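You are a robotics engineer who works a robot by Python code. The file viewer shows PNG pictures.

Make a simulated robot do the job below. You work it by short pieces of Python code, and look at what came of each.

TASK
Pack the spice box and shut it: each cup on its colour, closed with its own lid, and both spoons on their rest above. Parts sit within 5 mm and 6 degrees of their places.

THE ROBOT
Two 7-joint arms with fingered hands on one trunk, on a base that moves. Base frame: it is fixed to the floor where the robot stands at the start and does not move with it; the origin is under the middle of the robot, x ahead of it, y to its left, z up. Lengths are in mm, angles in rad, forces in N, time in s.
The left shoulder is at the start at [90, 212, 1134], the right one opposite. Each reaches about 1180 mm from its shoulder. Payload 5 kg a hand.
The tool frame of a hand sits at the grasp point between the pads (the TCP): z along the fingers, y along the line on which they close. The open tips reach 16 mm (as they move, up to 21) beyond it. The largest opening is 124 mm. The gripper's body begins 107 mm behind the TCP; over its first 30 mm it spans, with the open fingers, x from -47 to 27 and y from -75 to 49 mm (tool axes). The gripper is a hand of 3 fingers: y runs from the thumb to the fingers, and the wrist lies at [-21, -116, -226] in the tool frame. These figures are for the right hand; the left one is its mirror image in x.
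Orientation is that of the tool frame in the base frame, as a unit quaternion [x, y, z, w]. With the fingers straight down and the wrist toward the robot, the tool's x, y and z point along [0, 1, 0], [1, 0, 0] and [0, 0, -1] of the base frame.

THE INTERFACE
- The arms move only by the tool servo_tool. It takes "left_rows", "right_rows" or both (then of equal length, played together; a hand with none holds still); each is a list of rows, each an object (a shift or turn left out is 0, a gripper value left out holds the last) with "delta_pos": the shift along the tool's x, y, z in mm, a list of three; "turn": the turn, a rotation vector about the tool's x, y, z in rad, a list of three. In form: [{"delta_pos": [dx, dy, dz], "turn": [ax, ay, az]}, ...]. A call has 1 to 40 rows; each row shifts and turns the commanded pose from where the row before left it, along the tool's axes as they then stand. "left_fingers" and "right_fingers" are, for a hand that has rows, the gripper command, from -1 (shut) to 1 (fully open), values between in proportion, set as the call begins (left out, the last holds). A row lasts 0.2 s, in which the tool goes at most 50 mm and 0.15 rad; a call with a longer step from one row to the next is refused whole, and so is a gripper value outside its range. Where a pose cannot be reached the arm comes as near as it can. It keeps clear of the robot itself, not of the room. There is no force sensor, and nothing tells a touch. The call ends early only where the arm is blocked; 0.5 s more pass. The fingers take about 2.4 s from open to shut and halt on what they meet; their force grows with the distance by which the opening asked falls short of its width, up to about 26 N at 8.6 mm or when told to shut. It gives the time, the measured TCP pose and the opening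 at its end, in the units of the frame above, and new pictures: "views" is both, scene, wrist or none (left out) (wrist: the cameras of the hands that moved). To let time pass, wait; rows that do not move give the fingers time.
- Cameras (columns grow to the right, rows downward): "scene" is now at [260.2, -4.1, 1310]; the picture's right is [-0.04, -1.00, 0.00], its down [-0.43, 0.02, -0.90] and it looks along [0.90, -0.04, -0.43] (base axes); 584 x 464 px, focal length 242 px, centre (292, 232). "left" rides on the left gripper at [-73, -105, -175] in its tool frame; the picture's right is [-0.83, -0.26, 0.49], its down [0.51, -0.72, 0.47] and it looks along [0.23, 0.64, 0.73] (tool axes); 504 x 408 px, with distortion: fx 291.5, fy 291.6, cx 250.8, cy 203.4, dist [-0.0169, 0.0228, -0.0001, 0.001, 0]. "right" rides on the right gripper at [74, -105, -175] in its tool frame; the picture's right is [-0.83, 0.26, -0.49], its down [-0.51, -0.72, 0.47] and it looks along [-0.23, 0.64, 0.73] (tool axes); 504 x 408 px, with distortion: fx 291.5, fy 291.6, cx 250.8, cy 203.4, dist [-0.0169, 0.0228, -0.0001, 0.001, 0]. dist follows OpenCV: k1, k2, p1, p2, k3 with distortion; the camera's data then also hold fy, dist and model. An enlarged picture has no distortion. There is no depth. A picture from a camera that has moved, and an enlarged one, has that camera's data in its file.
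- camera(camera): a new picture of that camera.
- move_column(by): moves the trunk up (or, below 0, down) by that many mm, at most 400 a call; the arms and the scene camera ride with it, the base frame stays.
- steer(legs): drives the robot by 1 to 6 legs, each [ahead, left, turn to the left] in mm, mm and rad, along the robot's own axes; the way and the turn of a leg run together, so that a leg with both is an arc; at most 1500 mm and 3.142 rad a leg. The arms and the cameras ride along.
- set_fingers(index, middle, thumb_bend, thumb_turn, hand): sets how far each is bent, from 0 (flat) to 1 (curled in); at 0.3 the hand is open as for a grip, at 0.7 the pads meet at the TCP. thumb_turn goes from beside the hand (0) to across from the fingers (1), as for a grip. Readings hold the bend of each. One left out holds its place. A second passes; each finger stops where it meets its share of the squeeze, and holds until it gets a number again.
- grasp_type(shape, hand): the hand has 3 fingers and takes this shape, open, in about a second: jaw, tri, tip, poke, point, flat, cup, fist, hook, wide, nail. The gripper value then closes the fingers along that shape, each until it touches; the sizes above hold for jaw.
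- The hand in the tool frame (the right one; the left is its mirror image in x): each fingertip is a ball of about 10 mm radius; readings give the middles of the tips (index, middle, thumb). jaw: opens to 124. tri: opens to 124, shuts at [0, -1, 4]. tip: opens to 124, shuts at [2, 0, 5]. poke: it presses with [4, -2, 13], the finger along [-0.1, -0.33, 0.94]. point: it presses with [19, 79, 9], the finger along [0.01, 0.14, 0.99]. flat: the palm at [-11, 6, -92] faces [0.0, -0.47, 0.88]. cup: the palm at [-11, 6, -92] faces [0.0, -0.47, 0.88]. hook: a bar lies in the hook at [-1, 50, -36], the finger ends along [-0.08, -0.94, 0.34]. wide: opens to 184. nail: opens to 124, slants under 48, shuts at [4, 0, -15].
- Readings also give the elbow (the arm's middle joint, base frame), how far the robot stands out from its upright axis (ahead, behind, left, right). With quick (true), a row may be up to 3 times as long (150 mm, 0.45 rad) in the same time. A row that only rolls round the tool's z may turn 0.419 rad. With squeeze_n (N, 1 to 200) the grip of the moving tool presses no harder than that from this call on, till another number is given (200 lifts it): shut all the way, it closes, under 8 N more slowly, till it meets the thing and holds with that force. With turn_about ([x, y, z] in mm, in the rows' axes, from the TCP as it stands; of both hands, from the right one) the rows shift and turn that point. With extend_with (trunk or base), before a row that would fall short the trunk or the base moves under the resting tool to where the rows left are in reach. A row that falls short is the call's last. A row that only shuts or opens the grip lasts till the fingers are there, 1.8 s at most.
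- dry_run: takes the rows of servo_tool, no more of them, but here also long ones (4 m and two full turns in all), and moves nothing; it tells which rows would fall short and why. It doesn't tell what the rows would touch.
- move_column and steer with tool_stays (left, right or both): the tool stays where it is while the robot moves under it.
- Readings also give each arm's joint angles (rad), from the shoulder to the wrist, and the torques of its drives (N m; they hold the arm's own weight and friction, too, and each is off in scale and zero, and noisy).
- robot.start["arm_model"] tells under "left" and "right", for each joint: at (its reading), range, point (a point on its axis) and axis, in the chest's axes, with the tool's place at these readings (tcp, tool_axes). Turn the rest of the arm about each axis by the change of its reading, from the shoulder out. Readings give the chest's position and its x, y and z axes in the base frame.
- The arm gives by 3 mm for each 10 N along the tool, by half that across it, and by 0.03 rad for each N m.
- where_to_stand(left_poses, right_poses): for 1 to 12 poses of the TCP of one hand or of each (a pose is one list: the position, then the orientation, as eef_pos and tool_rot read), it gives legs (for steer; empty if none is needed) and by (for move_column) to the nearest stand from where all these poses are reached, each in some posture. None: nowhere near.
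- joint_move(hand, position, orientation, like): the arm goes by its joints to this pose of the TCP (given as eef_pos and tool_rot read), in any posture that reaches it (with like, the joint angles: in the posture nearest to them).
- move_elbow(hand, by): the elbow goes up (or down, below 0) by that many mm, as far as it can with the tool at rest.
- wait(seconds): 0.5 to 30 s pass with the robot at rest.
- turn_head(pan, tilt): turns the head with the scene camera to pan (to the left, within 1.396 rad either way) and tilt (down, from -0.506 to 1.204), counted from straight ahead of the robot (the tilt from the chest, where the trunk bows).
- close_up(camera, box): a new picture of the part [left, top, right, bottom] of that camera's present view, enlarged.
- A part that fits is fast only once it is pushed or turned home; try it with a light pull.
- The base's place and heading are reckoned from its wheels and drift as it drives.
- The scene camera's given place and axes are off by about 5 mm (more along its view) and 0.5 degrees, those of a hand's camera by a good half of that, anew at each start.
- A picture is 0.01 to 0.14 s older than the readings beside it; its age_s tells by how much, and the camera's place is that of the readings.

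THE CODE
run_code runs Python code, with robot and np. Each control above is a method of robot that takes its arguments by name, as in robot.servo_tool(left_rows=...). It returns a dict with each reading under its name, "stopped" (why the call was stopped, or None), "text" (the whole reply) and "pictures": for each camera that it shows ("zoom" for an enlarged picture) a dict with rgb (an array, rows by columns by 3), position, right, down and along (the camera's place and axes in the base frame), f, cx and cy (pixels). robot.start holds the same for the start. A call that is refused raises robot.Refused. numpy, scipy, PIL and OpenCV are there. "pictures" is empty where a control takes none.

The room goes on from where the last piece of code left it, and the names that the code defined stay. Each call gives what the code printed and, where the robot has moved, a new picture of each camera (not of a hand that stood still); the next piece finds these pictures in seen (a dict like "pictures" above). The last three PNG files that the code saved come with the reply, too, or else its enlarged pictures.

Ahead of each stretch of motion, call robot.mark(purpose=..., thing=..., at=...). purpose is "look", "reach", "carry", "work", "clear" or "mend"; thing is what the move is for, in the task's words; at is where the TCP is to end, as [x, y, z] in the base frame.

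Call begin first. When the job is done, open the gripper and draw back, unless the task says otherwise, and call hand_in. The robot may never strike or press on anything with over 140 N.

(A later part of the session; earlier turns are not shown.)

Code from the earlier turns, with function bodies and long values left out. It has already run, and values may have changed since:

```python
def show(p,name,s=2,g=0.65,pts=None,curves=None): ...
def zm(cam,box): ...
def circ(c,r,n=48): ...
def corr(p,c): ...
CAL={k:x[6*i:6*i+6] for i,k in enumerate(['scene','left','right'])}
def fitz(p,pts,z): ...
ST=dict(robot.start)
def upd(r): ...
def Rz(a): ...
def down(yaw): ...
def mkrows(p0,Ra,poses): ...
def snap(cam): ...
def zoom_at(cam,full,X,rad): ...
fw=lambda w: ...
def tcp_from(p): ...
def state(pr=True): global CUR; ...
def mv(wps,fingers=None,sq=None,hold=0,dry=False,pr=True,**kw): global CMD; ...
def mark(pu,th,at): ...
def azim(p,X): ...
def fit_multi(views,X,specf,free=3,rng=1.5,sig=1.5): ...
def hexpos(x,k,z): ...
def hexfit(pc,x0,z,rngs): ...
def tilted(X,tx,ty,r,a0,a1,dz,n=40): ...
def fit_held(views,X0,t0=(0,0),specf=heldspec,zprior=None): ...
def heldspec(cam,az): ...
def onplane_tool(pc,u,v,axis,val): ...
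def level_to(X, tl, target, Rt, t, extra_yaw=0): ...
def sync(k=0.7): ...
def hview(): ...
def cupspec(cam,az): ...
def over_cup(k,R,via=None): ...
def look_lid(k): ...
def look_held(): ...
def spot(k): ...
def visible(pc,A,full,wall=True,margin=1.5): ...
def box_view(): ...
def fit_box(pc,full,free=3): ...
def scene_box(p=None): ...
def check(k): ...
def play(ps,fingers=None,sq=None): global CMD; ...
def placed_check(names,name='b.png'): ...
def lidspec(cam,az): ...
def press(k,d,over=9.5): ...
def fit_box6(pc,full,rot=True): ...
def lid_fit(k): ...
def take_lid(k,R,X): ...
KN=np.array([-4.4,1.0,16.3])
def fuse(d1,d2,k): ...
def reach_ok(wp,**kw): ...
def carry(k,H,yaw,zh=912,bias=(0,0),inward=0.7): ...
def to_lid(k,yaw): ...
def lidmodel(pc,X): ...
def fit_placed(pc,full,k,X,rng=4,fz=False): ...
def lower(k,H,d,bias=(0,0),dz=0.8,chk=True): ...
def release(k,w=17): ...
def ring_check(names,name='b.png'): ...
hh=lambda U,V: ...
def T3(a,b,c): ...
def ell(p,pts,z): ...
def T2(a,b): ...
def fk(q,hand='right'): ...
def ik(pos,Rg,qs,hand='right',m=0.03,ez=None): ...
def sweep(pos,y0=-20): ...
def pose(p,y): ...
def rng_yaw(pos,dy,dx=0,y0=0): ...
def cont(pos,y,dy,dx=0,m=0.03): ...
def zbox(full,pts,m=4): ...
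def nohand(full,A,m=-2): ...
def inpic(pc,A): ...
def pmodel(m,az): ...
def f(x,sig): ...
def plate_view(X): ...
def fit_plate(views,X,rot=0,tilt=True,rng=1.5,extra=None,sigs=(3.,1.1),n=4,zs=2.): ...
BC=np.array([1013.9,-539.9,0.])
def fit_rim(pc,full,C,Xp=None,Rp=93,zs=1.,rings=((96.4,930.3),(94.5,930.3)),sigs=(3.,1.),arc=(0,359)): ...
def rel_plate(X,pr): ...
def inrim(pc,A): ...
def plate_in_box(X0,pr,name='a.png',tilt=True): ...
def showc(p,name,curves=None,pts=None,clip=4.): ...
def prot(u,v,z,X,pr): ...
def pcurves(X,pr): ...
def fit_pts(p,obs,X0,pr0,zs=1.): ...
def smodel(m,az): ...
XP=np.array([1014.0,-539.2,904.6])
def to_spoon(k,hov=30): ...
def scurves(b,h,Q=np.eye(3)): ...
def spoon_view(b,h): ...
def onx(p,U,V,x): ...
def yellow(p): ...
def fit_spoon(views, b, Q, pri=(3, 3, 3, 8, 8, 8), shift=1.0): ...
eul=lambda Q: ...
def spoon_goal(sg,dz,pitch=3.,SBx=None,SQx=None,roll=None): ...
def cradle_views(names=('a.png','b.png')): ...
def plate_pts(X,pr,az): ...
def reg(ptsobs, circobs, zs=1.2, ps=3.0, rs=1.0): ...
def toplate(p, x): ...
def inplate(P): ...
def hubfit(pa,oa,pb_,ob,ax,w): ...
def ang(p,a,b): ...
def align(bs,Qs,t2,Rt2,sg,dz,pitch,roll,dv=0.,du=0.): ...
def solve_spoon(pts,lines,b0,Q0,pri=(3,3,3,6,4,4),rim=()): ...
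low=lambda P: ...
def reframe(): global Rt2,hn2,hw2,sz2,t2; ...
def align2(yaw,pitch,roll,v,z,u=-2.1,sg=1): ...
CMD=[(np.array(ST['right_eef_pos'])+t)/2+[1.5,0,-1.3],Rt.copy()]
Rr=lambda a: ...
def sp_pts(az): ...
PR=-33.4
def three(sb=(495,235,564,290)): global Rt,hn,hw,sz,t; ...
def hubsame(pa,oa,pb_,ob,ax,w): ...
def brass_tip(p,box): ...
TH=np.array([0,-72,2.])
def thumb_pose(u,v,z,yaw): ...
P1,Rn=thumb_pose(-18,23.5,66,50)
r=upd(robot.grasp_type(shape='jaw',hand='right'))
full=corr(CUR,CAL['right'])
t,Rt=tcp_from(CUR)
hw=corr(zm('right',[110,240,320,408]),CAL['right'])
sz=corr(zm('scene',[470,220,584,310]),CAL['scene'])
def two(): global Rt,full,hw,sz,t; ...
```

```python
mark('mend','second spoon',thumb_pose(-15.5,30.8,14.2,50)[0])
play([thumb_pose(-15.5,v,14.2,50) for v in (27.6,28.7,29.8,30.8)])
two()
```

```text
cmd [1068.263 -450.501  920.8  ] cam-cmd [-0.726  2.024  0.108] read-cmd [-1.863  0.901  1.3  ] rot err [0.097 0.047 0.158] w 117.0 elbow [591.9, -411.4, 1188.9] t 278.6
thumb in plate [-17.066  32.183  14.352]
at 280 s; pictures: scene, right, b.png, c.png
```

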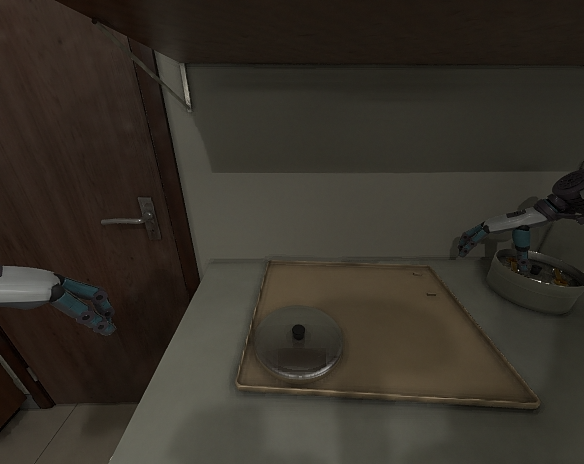

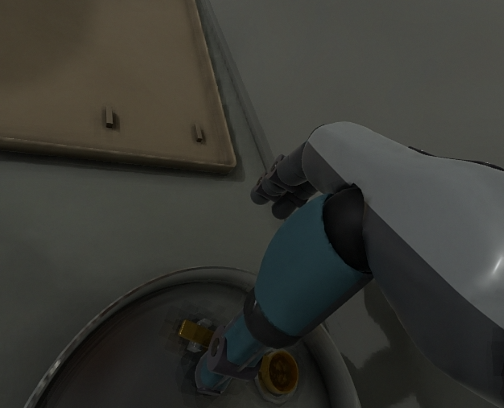

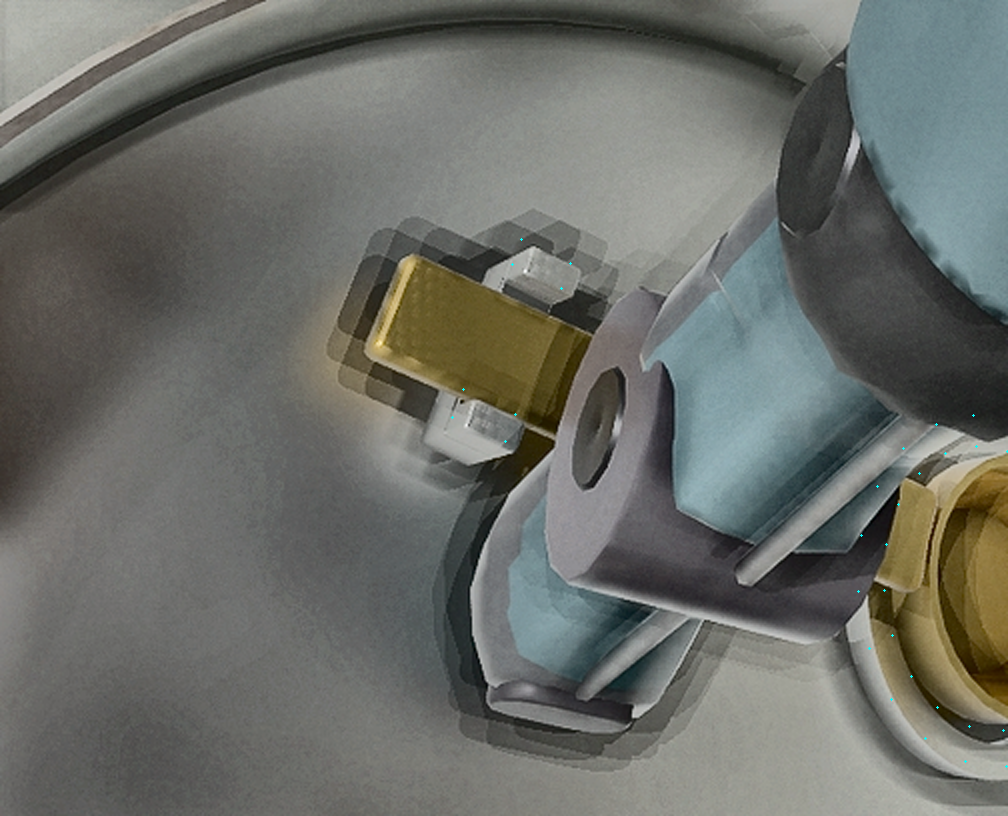

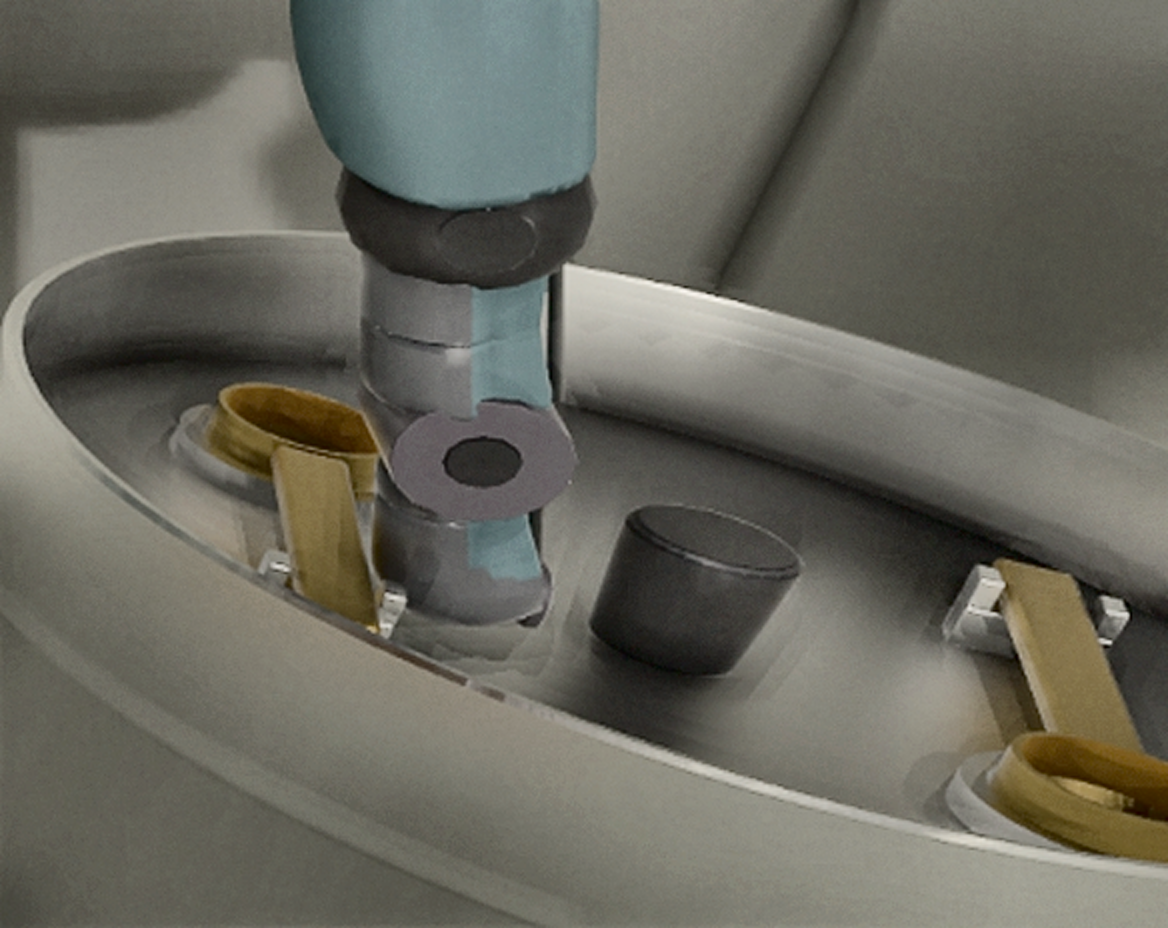

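```python
sF=snap('scene');lF=snap('left')
sC=corr(zm('scene',[245,298,352,388]),CAL['scene']);showc(sC,'a.png',clip=2.)
CV=np.array([874,146,865.])
lz=zoom_at('left',lF,CV,125)
print(CAL.keys())
if lz is not None:
    lC=corr(lz,CAL['left']);showc(lC,'b.png',clip=2.)
show(lF,'c.png')
print(sC['position'],lF['position'])
```

```text
dict_keys(['scene', 'left', 'right'])
[ 480.671  184.009 1311.319] [ 618.1  551.9 1175.3]
at 283 s; pictures: a.png, b.png, c.png
```

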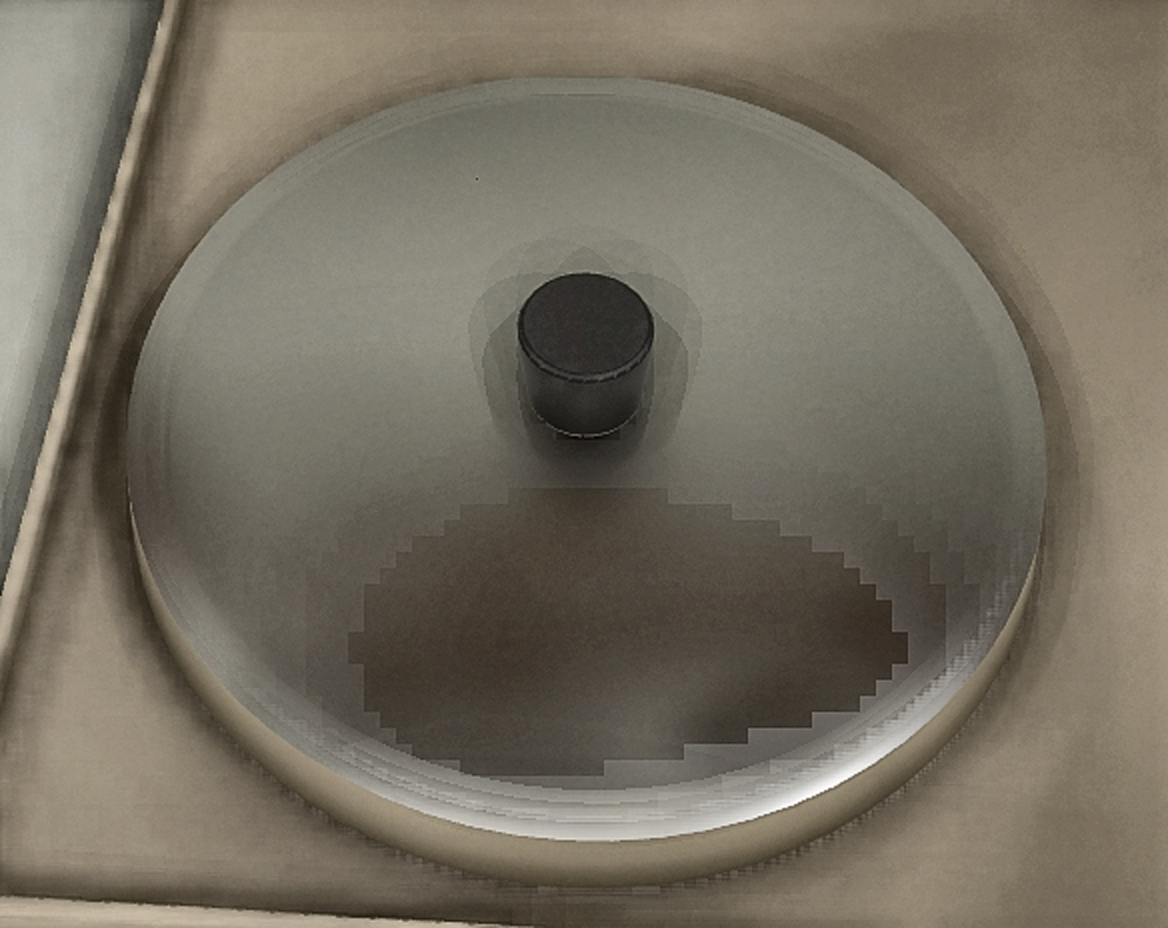

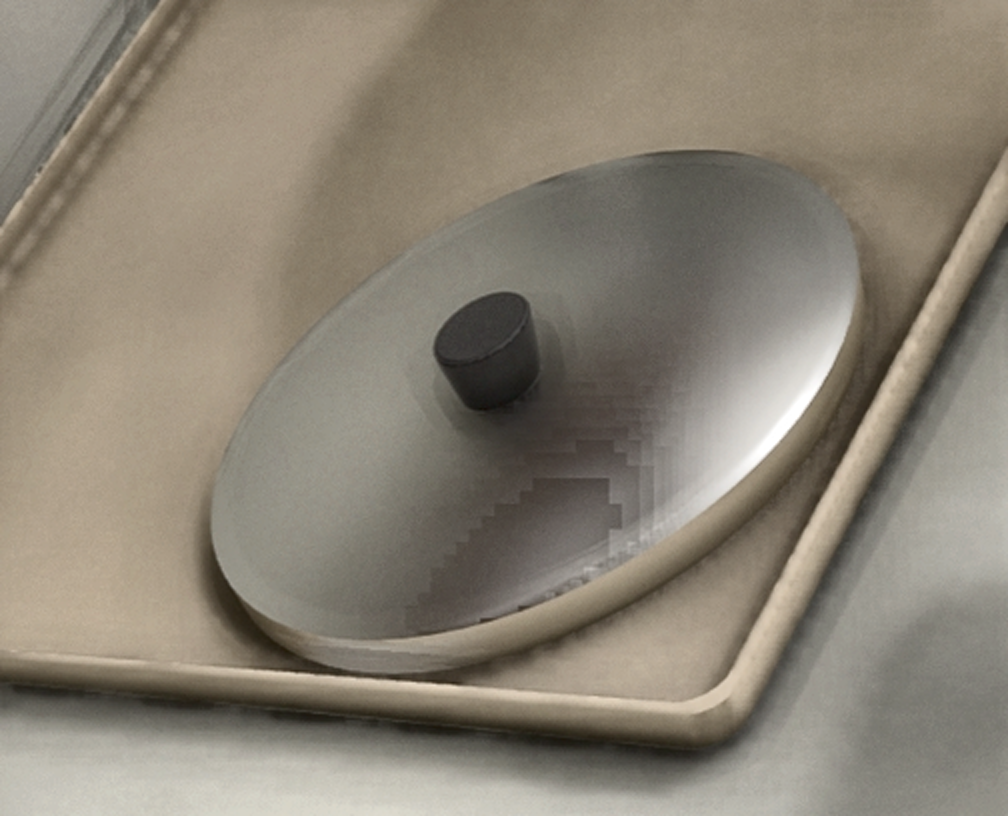

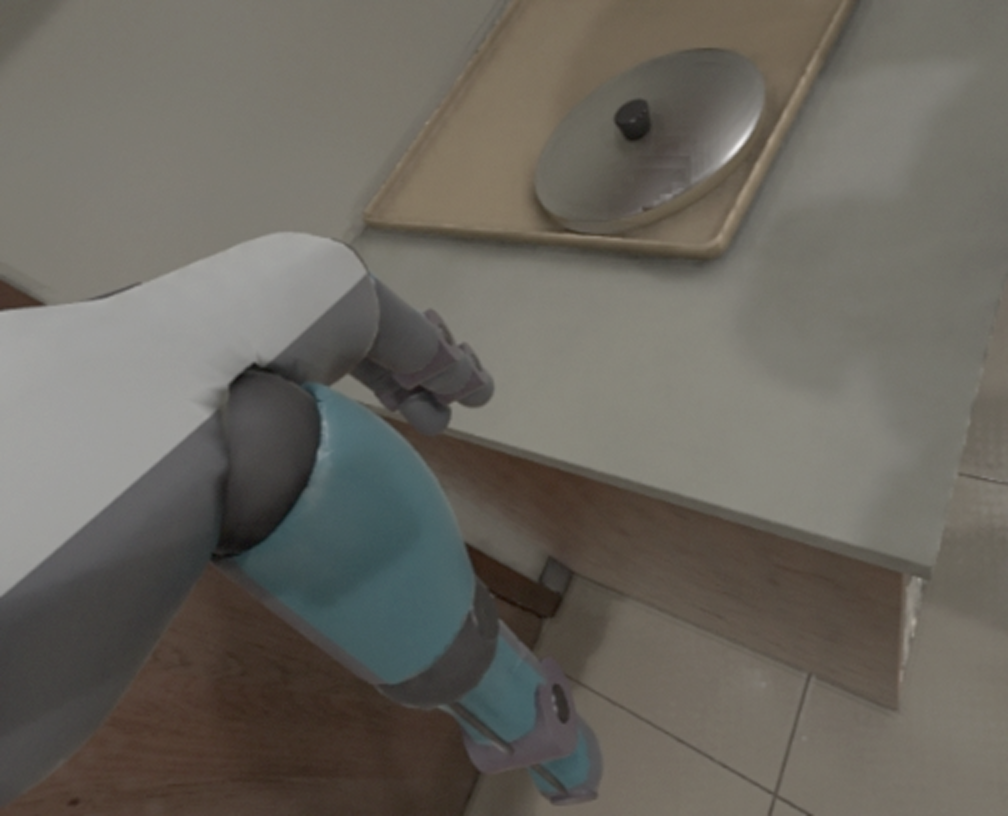

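```python
sbot=[hh(*q) for q in [(160,600),(210,690),(300,786),(420,858),(600,887),(760,860),(900,785),(990,690)]]
stop=[hh(*q) for q in [(128,440),(165,590),(290,745),(420,812),(600,841),(780,812),(920,725),(1020,600),(1046,470),(1000,290),(900,180),(750,100),(590,76),(420,100),(260,182),(170,290)]]
skn=[hh(*q) for q in [(518,328),(540,288),(586,272),(632,288),(654,330),(632,372),(586,384),(540,370)]]
lbot=[hh(*q) for q in [(245,618),(300,655),(400,674),(500,657),(600,614),(700,555),(800,462),(850,385)]]
ltop=[hh(*q) for q in [(211,520),(250,607),(370,639),(500,614),(620,565),(760,465),(850,330),(858,260),(810,180),(700,150),(550,180),(400,257),(280,365)]]
lkn=[hh(*q) for q in [(434,350),(455,313),(505,292),(531,308),(512,346),(460,368)]]
print('bot',fitz(sC,sbot,845.4),fitz(lC,lbot,845.4))
for z in (856,858,860,862): print(z,fitz(sC,stop,z),fitz(lC,ltop,z))
for z in (886,888,890,892,894,896): print(z,fitz(sC,skn,z),fitz(lC,lkn,z))
skb=[hh(*q) for q in [(533,410),(550,428),(586,438),(620,429),(640,410)]]
lkb=[hh(*q) for q in [(462,400),(485,410),(515,402),(535,385),(541,368)]]
for z in (864,866,868,870,872): print(z,fitz(sC,skb,z),fitz(lC,lkb,z))
```

```text
bot (array([872.83 , 147.613,  98.131]), np.float64(0.45)) (array([878.146, 145.38 , 103.011]), np.float64(0.64))
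856 (array([877.865, 148.035, 101.202]), np.float64(0.46)) (array([878.028, 143.879, 101.751]), np.float64(0.77))
858 (array([876.12 , 148.193, 100.757]), np.float64(0.45)) (array([876.401, 146.431, 101.112]), np.float64(0.77))
860 (array([874.376, 148.351, 100.313]), np.float64(0.45)) (array([874.774, 148.984, 100.474]), np.float64(0.76))
862 (array([872.631, 148.509,  99.868]), np.float64(0.45)) (array([873.147, 151.536,  99.836]), np.float64(0.76))
886 (array([869.219, 149.061,  14.875]), np.float64(0.25)) (array([870.498, 155.986,  15.307]), np.float64(0.52))
888 (array([867.392, 149.226,  14.805]), np.float64(0.25)) (array([868.754, 158.719,  15.201]), np.float64(0.52))
890 (array([865.564, 149.39 ,  14.735]), np.float64(0.25)) (array([867.01 , 161.453,  15.095]), np.float64(0.52))
892 (array([863.737, 149.554,  14.665]), np.float64(0.25)) (array([865.266, 164.187,  14.989]), np.float64(0.51))
894 (array([861.91 , 149.719,  14.595]), np.float64(0.25)) (array([863.523, 166.92 ,  14.883]), np.float64(0.51))
896 (array([860.083, 149.883,  14.525]), np.float64(0.25)) (array([861.779, 169.654,  14.777]), np.float64(0.51))
864 (array([872.439, 148.789,  12.929]), np.float64(0.08)) (array([873.408, 151.353,  12.469]), np.float64(0.44))
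866 (array([870.688, 148.946,  12.872]), np.float64(0.08)) (array([871.769, 153.923,  12.388]), np.float64(0.44))
868 (array([868.936, 149.104,  12.814]), np.float64(0.08)) (array([870.13 , 156.493,  12.308]), np.float64(0.43))
870 (array([867.184, 149.261,  12.756]), np.float64(0.08)) (array([868.491, 159.063,  12.228]), np.float64(0.43))
872 (array([865.433, 149.419,  12.698]), np.float64(0.07)) (array([866.852, 161.633,  12.148]), np.float64(0.43))
at 283 s; pictures: none, as the robot has not moved
```

```python
state()
REF0=corr(CUR,CAL['right'])
refR=corr(zm('right',[15,200,370,408]),CAL['right'])
refT=corr(zm('right',[0,0,260,210]),CAL['right'])
hb=corr(zm('right',[235,335,325,408]),CAL['right'])
showc(hb,'a.png',clip=2.,curves=pcurves(XP,PR))
Xr,Ar=fit_rim(refR,REF0,BC);print(Xr)
showc(refR,'b.png',clip=2.,curves=[Ar[::3]])
showc(refT,'c.png',clip=2.)
```

```text
cmd [1068.263 -450.501  920.8  ] cam-cmd [-0.893  1.768  0.137] read-cmd [-1.863  0.901  1.3  ] rot err [0.096 0.037 0.134] w 117.0 elbow [591.9, -411.4, 1188.9] t 278.6
[1014.324 -540.406  930.58 ]
at 285 s; pictures: a.png, b.png, c.png
```

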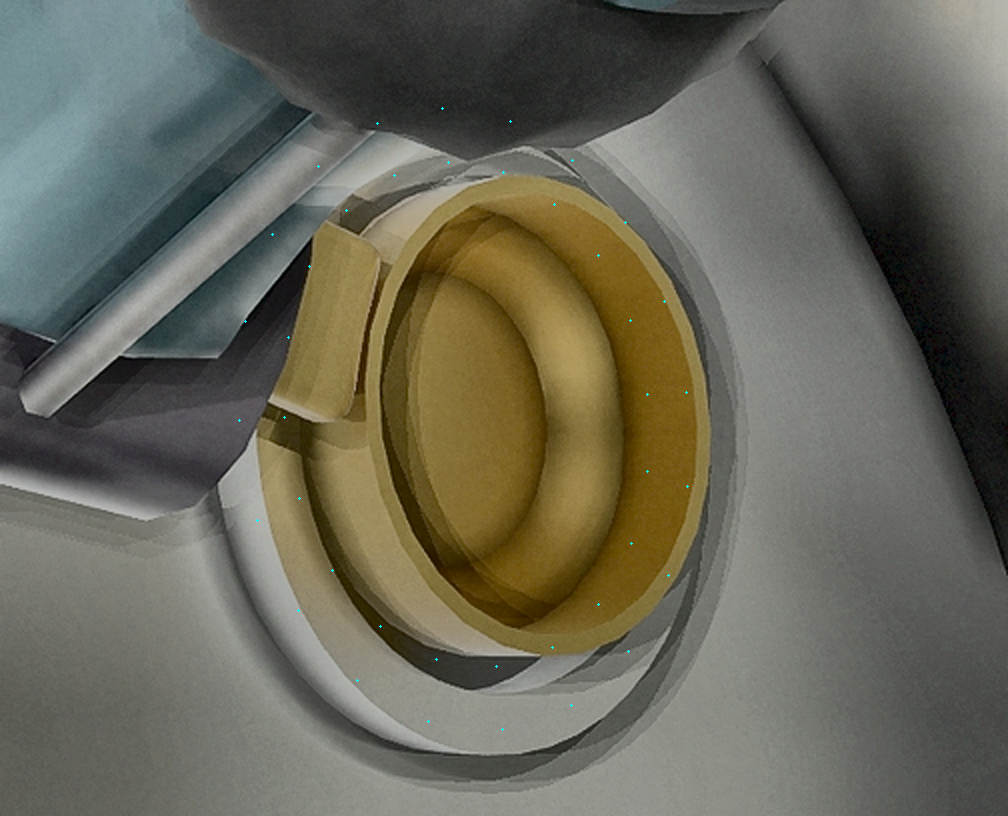

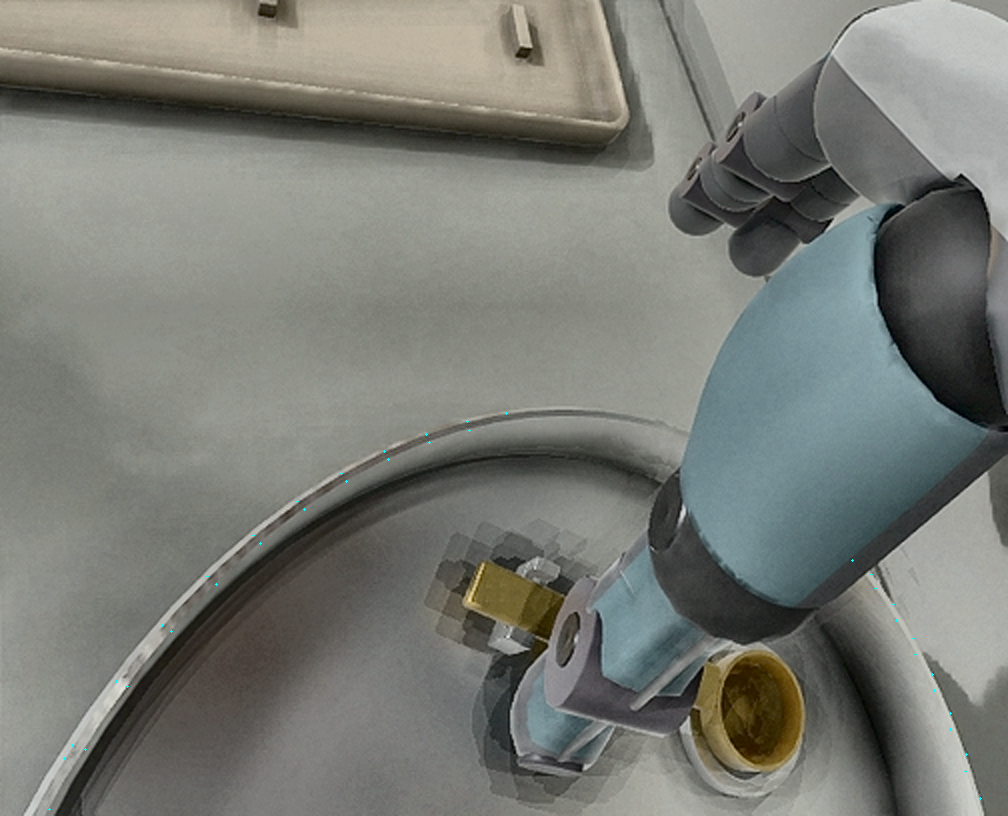

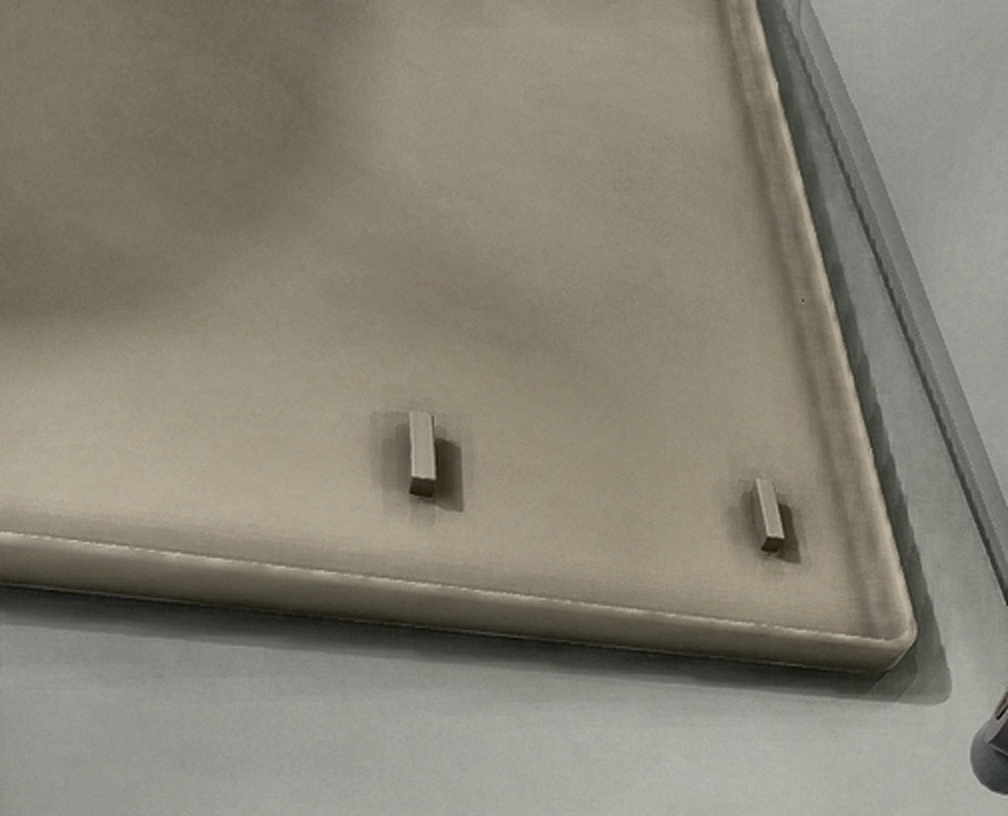

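```python
Pup=thumb_pose(-22,30,74,48)
mark('clear','second spoon',Pup[0])
mv([thumb_pose(-16,27.5,17,50),thumb_pose(-16.5,27.5,40,50),Pup],step=25,blend=6)
REF1=corr(CUR,CAL['right'])
refR1=corr(zm('right',[15,200,370,408]),CAL['right'])
refT1=corr(zm('right',[0,0,260,210]),CAL['right'])
hw=corr(zm('right',[140,290,290,408]),CAL['right']);showc(hw,'b.png',clip=2.5,curves=pcurves(XP,PR))
sz=corr(zm('scene',[495,235,564,290]),CAL['scene']);showc(sz,'c.png',clip=2.)
```

```text
cmd [1064.673 -448.575  980.6  ] cam-cmd [-2.296  2.208 -0.361] read-cmd [-1.873  2.075  0.9  ] rot err [-0.025 -0.037  0.217] w 117.0 elbow [578.9, -414.4, 1213.4] t 286.4
at 287 s; pictures: scene, right, b.png, c.png
```

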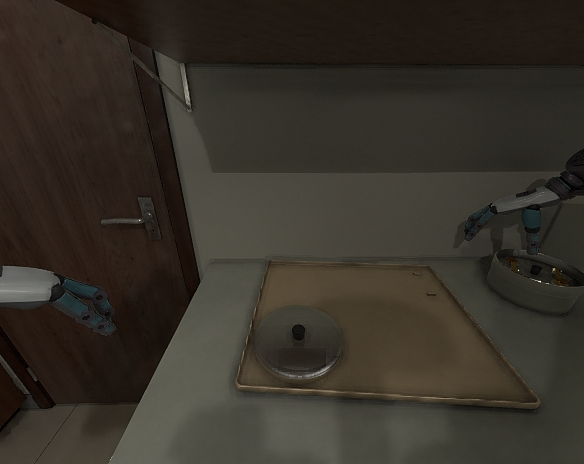

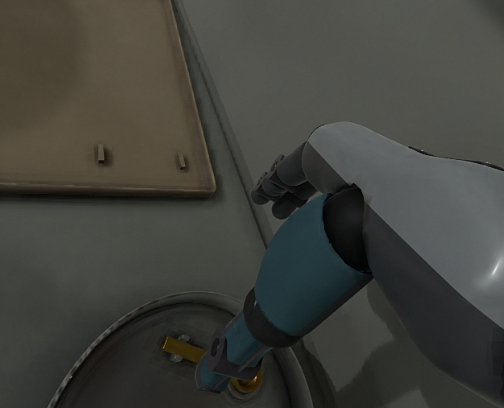

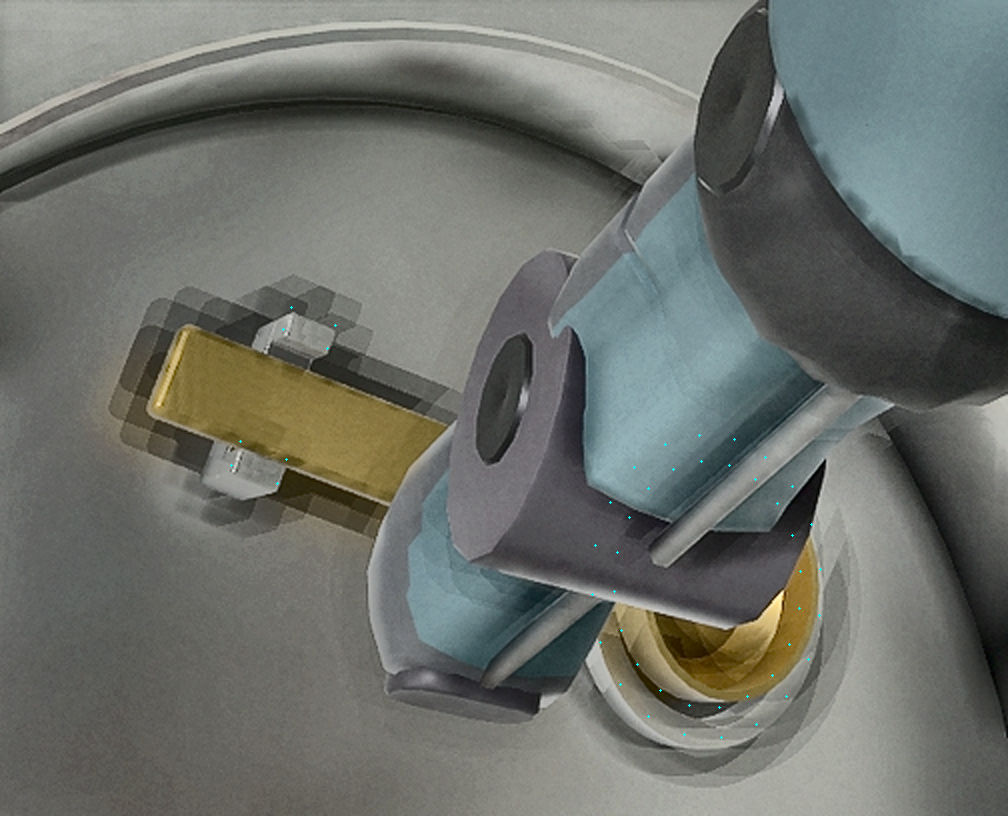

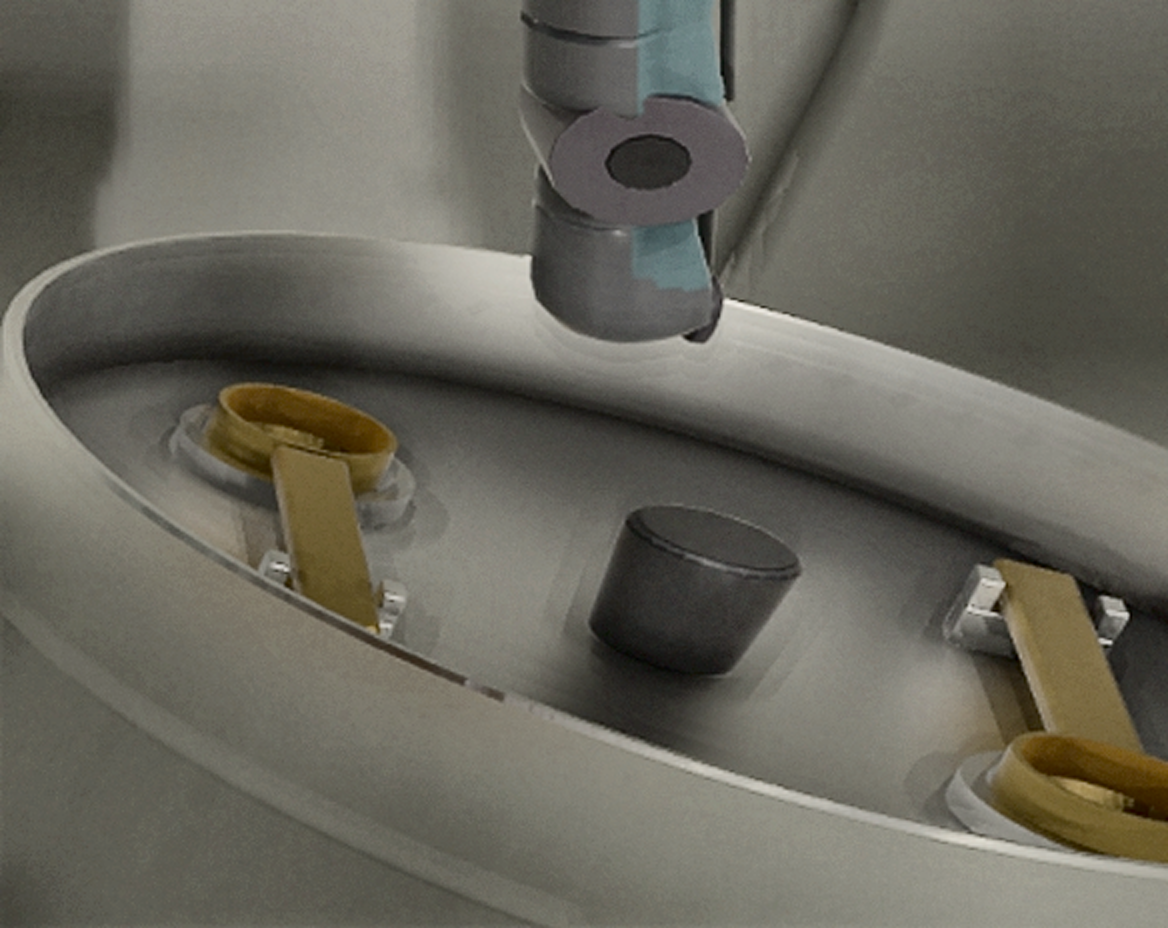

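```python
b0=prot(30.1,48,10.4,XP,PR);Q0=Rz(PR-6.7+180)
A_,B_=sp_pts(azim(sz,b0)-(PR-6.7+180))
rimpts=[(sz,q) for q in [(219,397),(250,383),(320,395),(378,426),(397,452),(245,424)]]+[(hw,q) for q in [(816,590),(800,665),(735,701),(670,668)]]
# spoon y axis = -v for cradle B
lines=[(hw,(-4.9,-.9),(200,330)),(hw,(-4.9,-.9),(440,420)),(hw,(4.9,-1.5),(170,421)),(hw,(4.9,-1.5),(385,500)),(sz,(-4.9,-.9),(280,480)),(sz,(-4.9,-.9),(302,590)),(sz,(4.9,-.9),(351,485)),(sz,(4.9,-.9),(376,615))]
pts=[(hw,[75.3,0,-1.5],(164,366))]
b2,Q2=solve_spoon(pts,lines,b0,Q0,rim=rimpts)
showc(sz,'c.png',clip=2.,curves=[A_@Q2.T+b2])
```

```text
res [ 0.6  0.4  0.   0.1  0.  -0.   0.4 -0.3  0.1 -0.2  0.7  0.2  0.2  0.3  0.3  0.1  0.4  0.9  0.7  0.3]
bowl [30.648 48.484  9.644] pinch [ 2.756 47.965  6.245] notch [-31.412  47.176   5.018] eul [-178.677    2.056   -3.   ]
at 287 s; pictures: c.png
```

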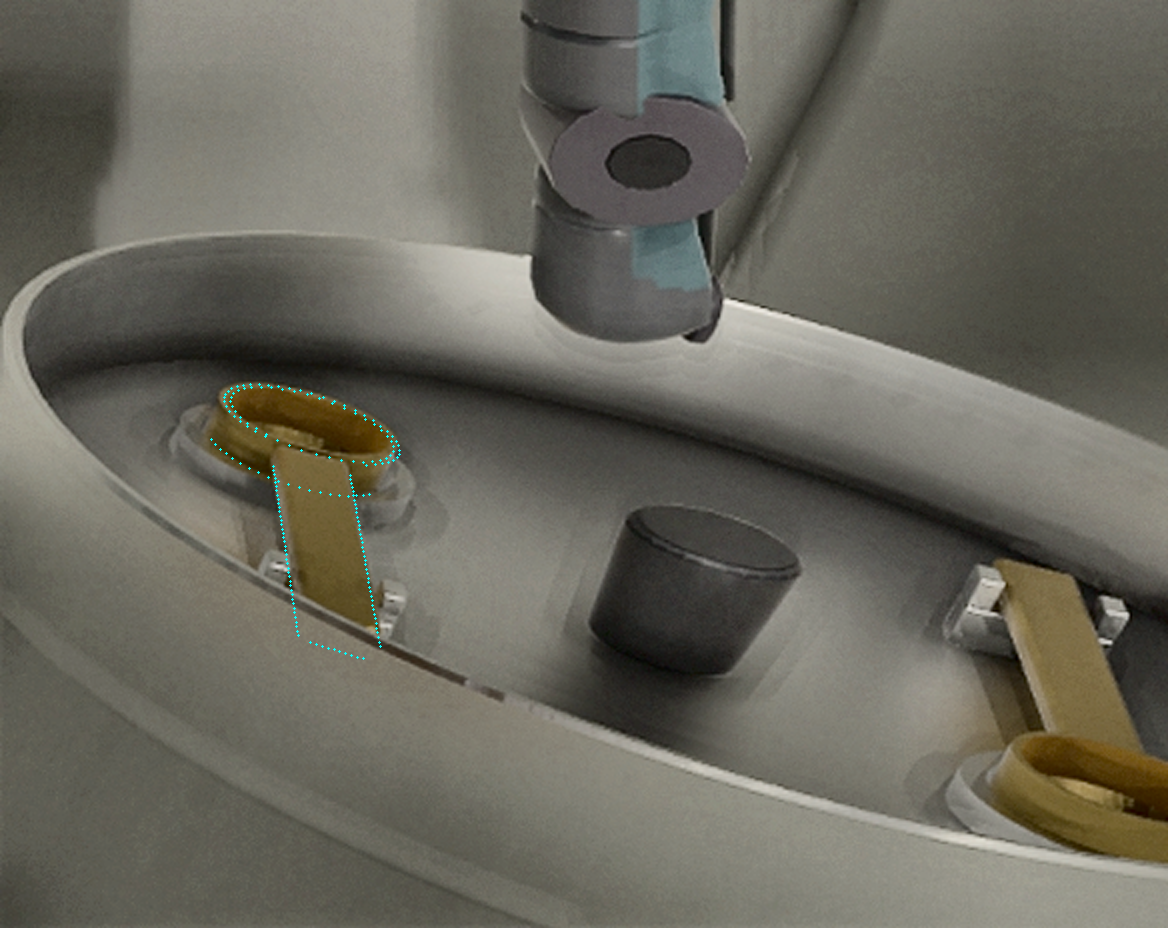

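```python
print(KN)
CV=np.array([874.3,148.5,861.5]);YC=30
Rg=down(YC);KC=np.array([-4.,1.5,0])
Pg=np.r_[CV[:2],880.]-Rg@KC
wp=[(np.array([1020,-300,1000.]),down(43)),(Pg+[8,-45,80],down(31)),(Pg+[0,0,40],Rg)]
print(reach_ok(wp+[(Pg,Rg)],blend=60))
# reach along the whole job
Pb=np.r_[BC[:2],960.]-Rg@KC
ps=[(Pg+[0,0,40],Rg),(Pg,Rg),(Pg+[0,0,100],Rg),(Pb+[0,0,50],Rg),(Pb-[0,0,25],Rg)]
print(robot.dry_run(right_rows=mkrows(CMD[0],CMD[1],ps))['text'])
```

```text
[-4.4  1.  16.3]
True
every row is in reach
right fingertips at the last pose, as now bent (base frame): [[1066.0, -493.0, 931.0], [1079.0, -514.0, 930.0], [947.0, -572.0, 933.0]]
at 290 s; pictures: scene
```

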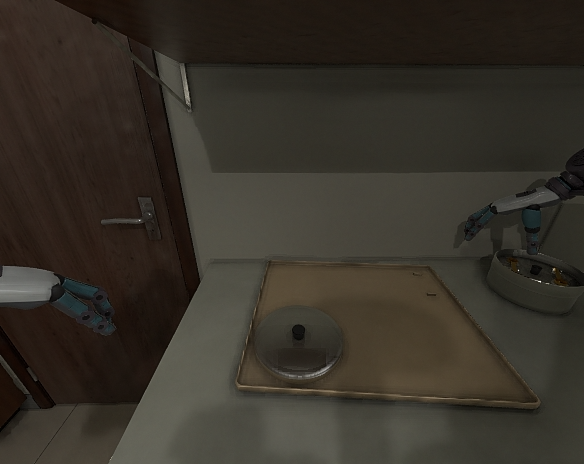

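```python
mark('reach','box cover',Pg)
mv(wp,fingers=fw(52),sq=200,blend=60)
full=corr(CUR,CAL['right']);t,Rt=tcp_from(CUR)
print(ST['right_fingertips'],ST['right_bend'])
cc=[circ([CV[0],CV[1],859.5],100.3,72),circ([CV[0],CV[1],881.5],14.6,20),circ([CV[0],CV[1],861.5],13,20)]
hC=corr(zm('right',[60,160,365,408]),CAL['right']);showc(hC,'a.png',clip=2.,curves=cc)
hK=corr(zm('right',[185,250,305,350]),CAL['right']);showc(hK,'b.png',clip=2.,curves=cc)
sC2=corr(zm('scene',[260,290,340,354]),CAL['scene']);showc(sC2,'c.png',clip=2.,curves=cc)
```

```text
cmd [871.001 151.214 920.   ] cam-cmd [-1.606  0.374 -1.151] read-cmd [-2.301  0.386 -0.8  ] rot err [-0.017  0.192  0.06 ] w 51.9 elbow [655.1, -314.0, 1310.0] t 293.6
[[7.6, 36.5, 5.3], [-16.1, 35.3, 4.2], [0.1, -36.1, 4.4]] [0.53, 0.54, 0.53, 1.0]
at 294 s; pictures: scene, right, a.png, b.png, c.png
```

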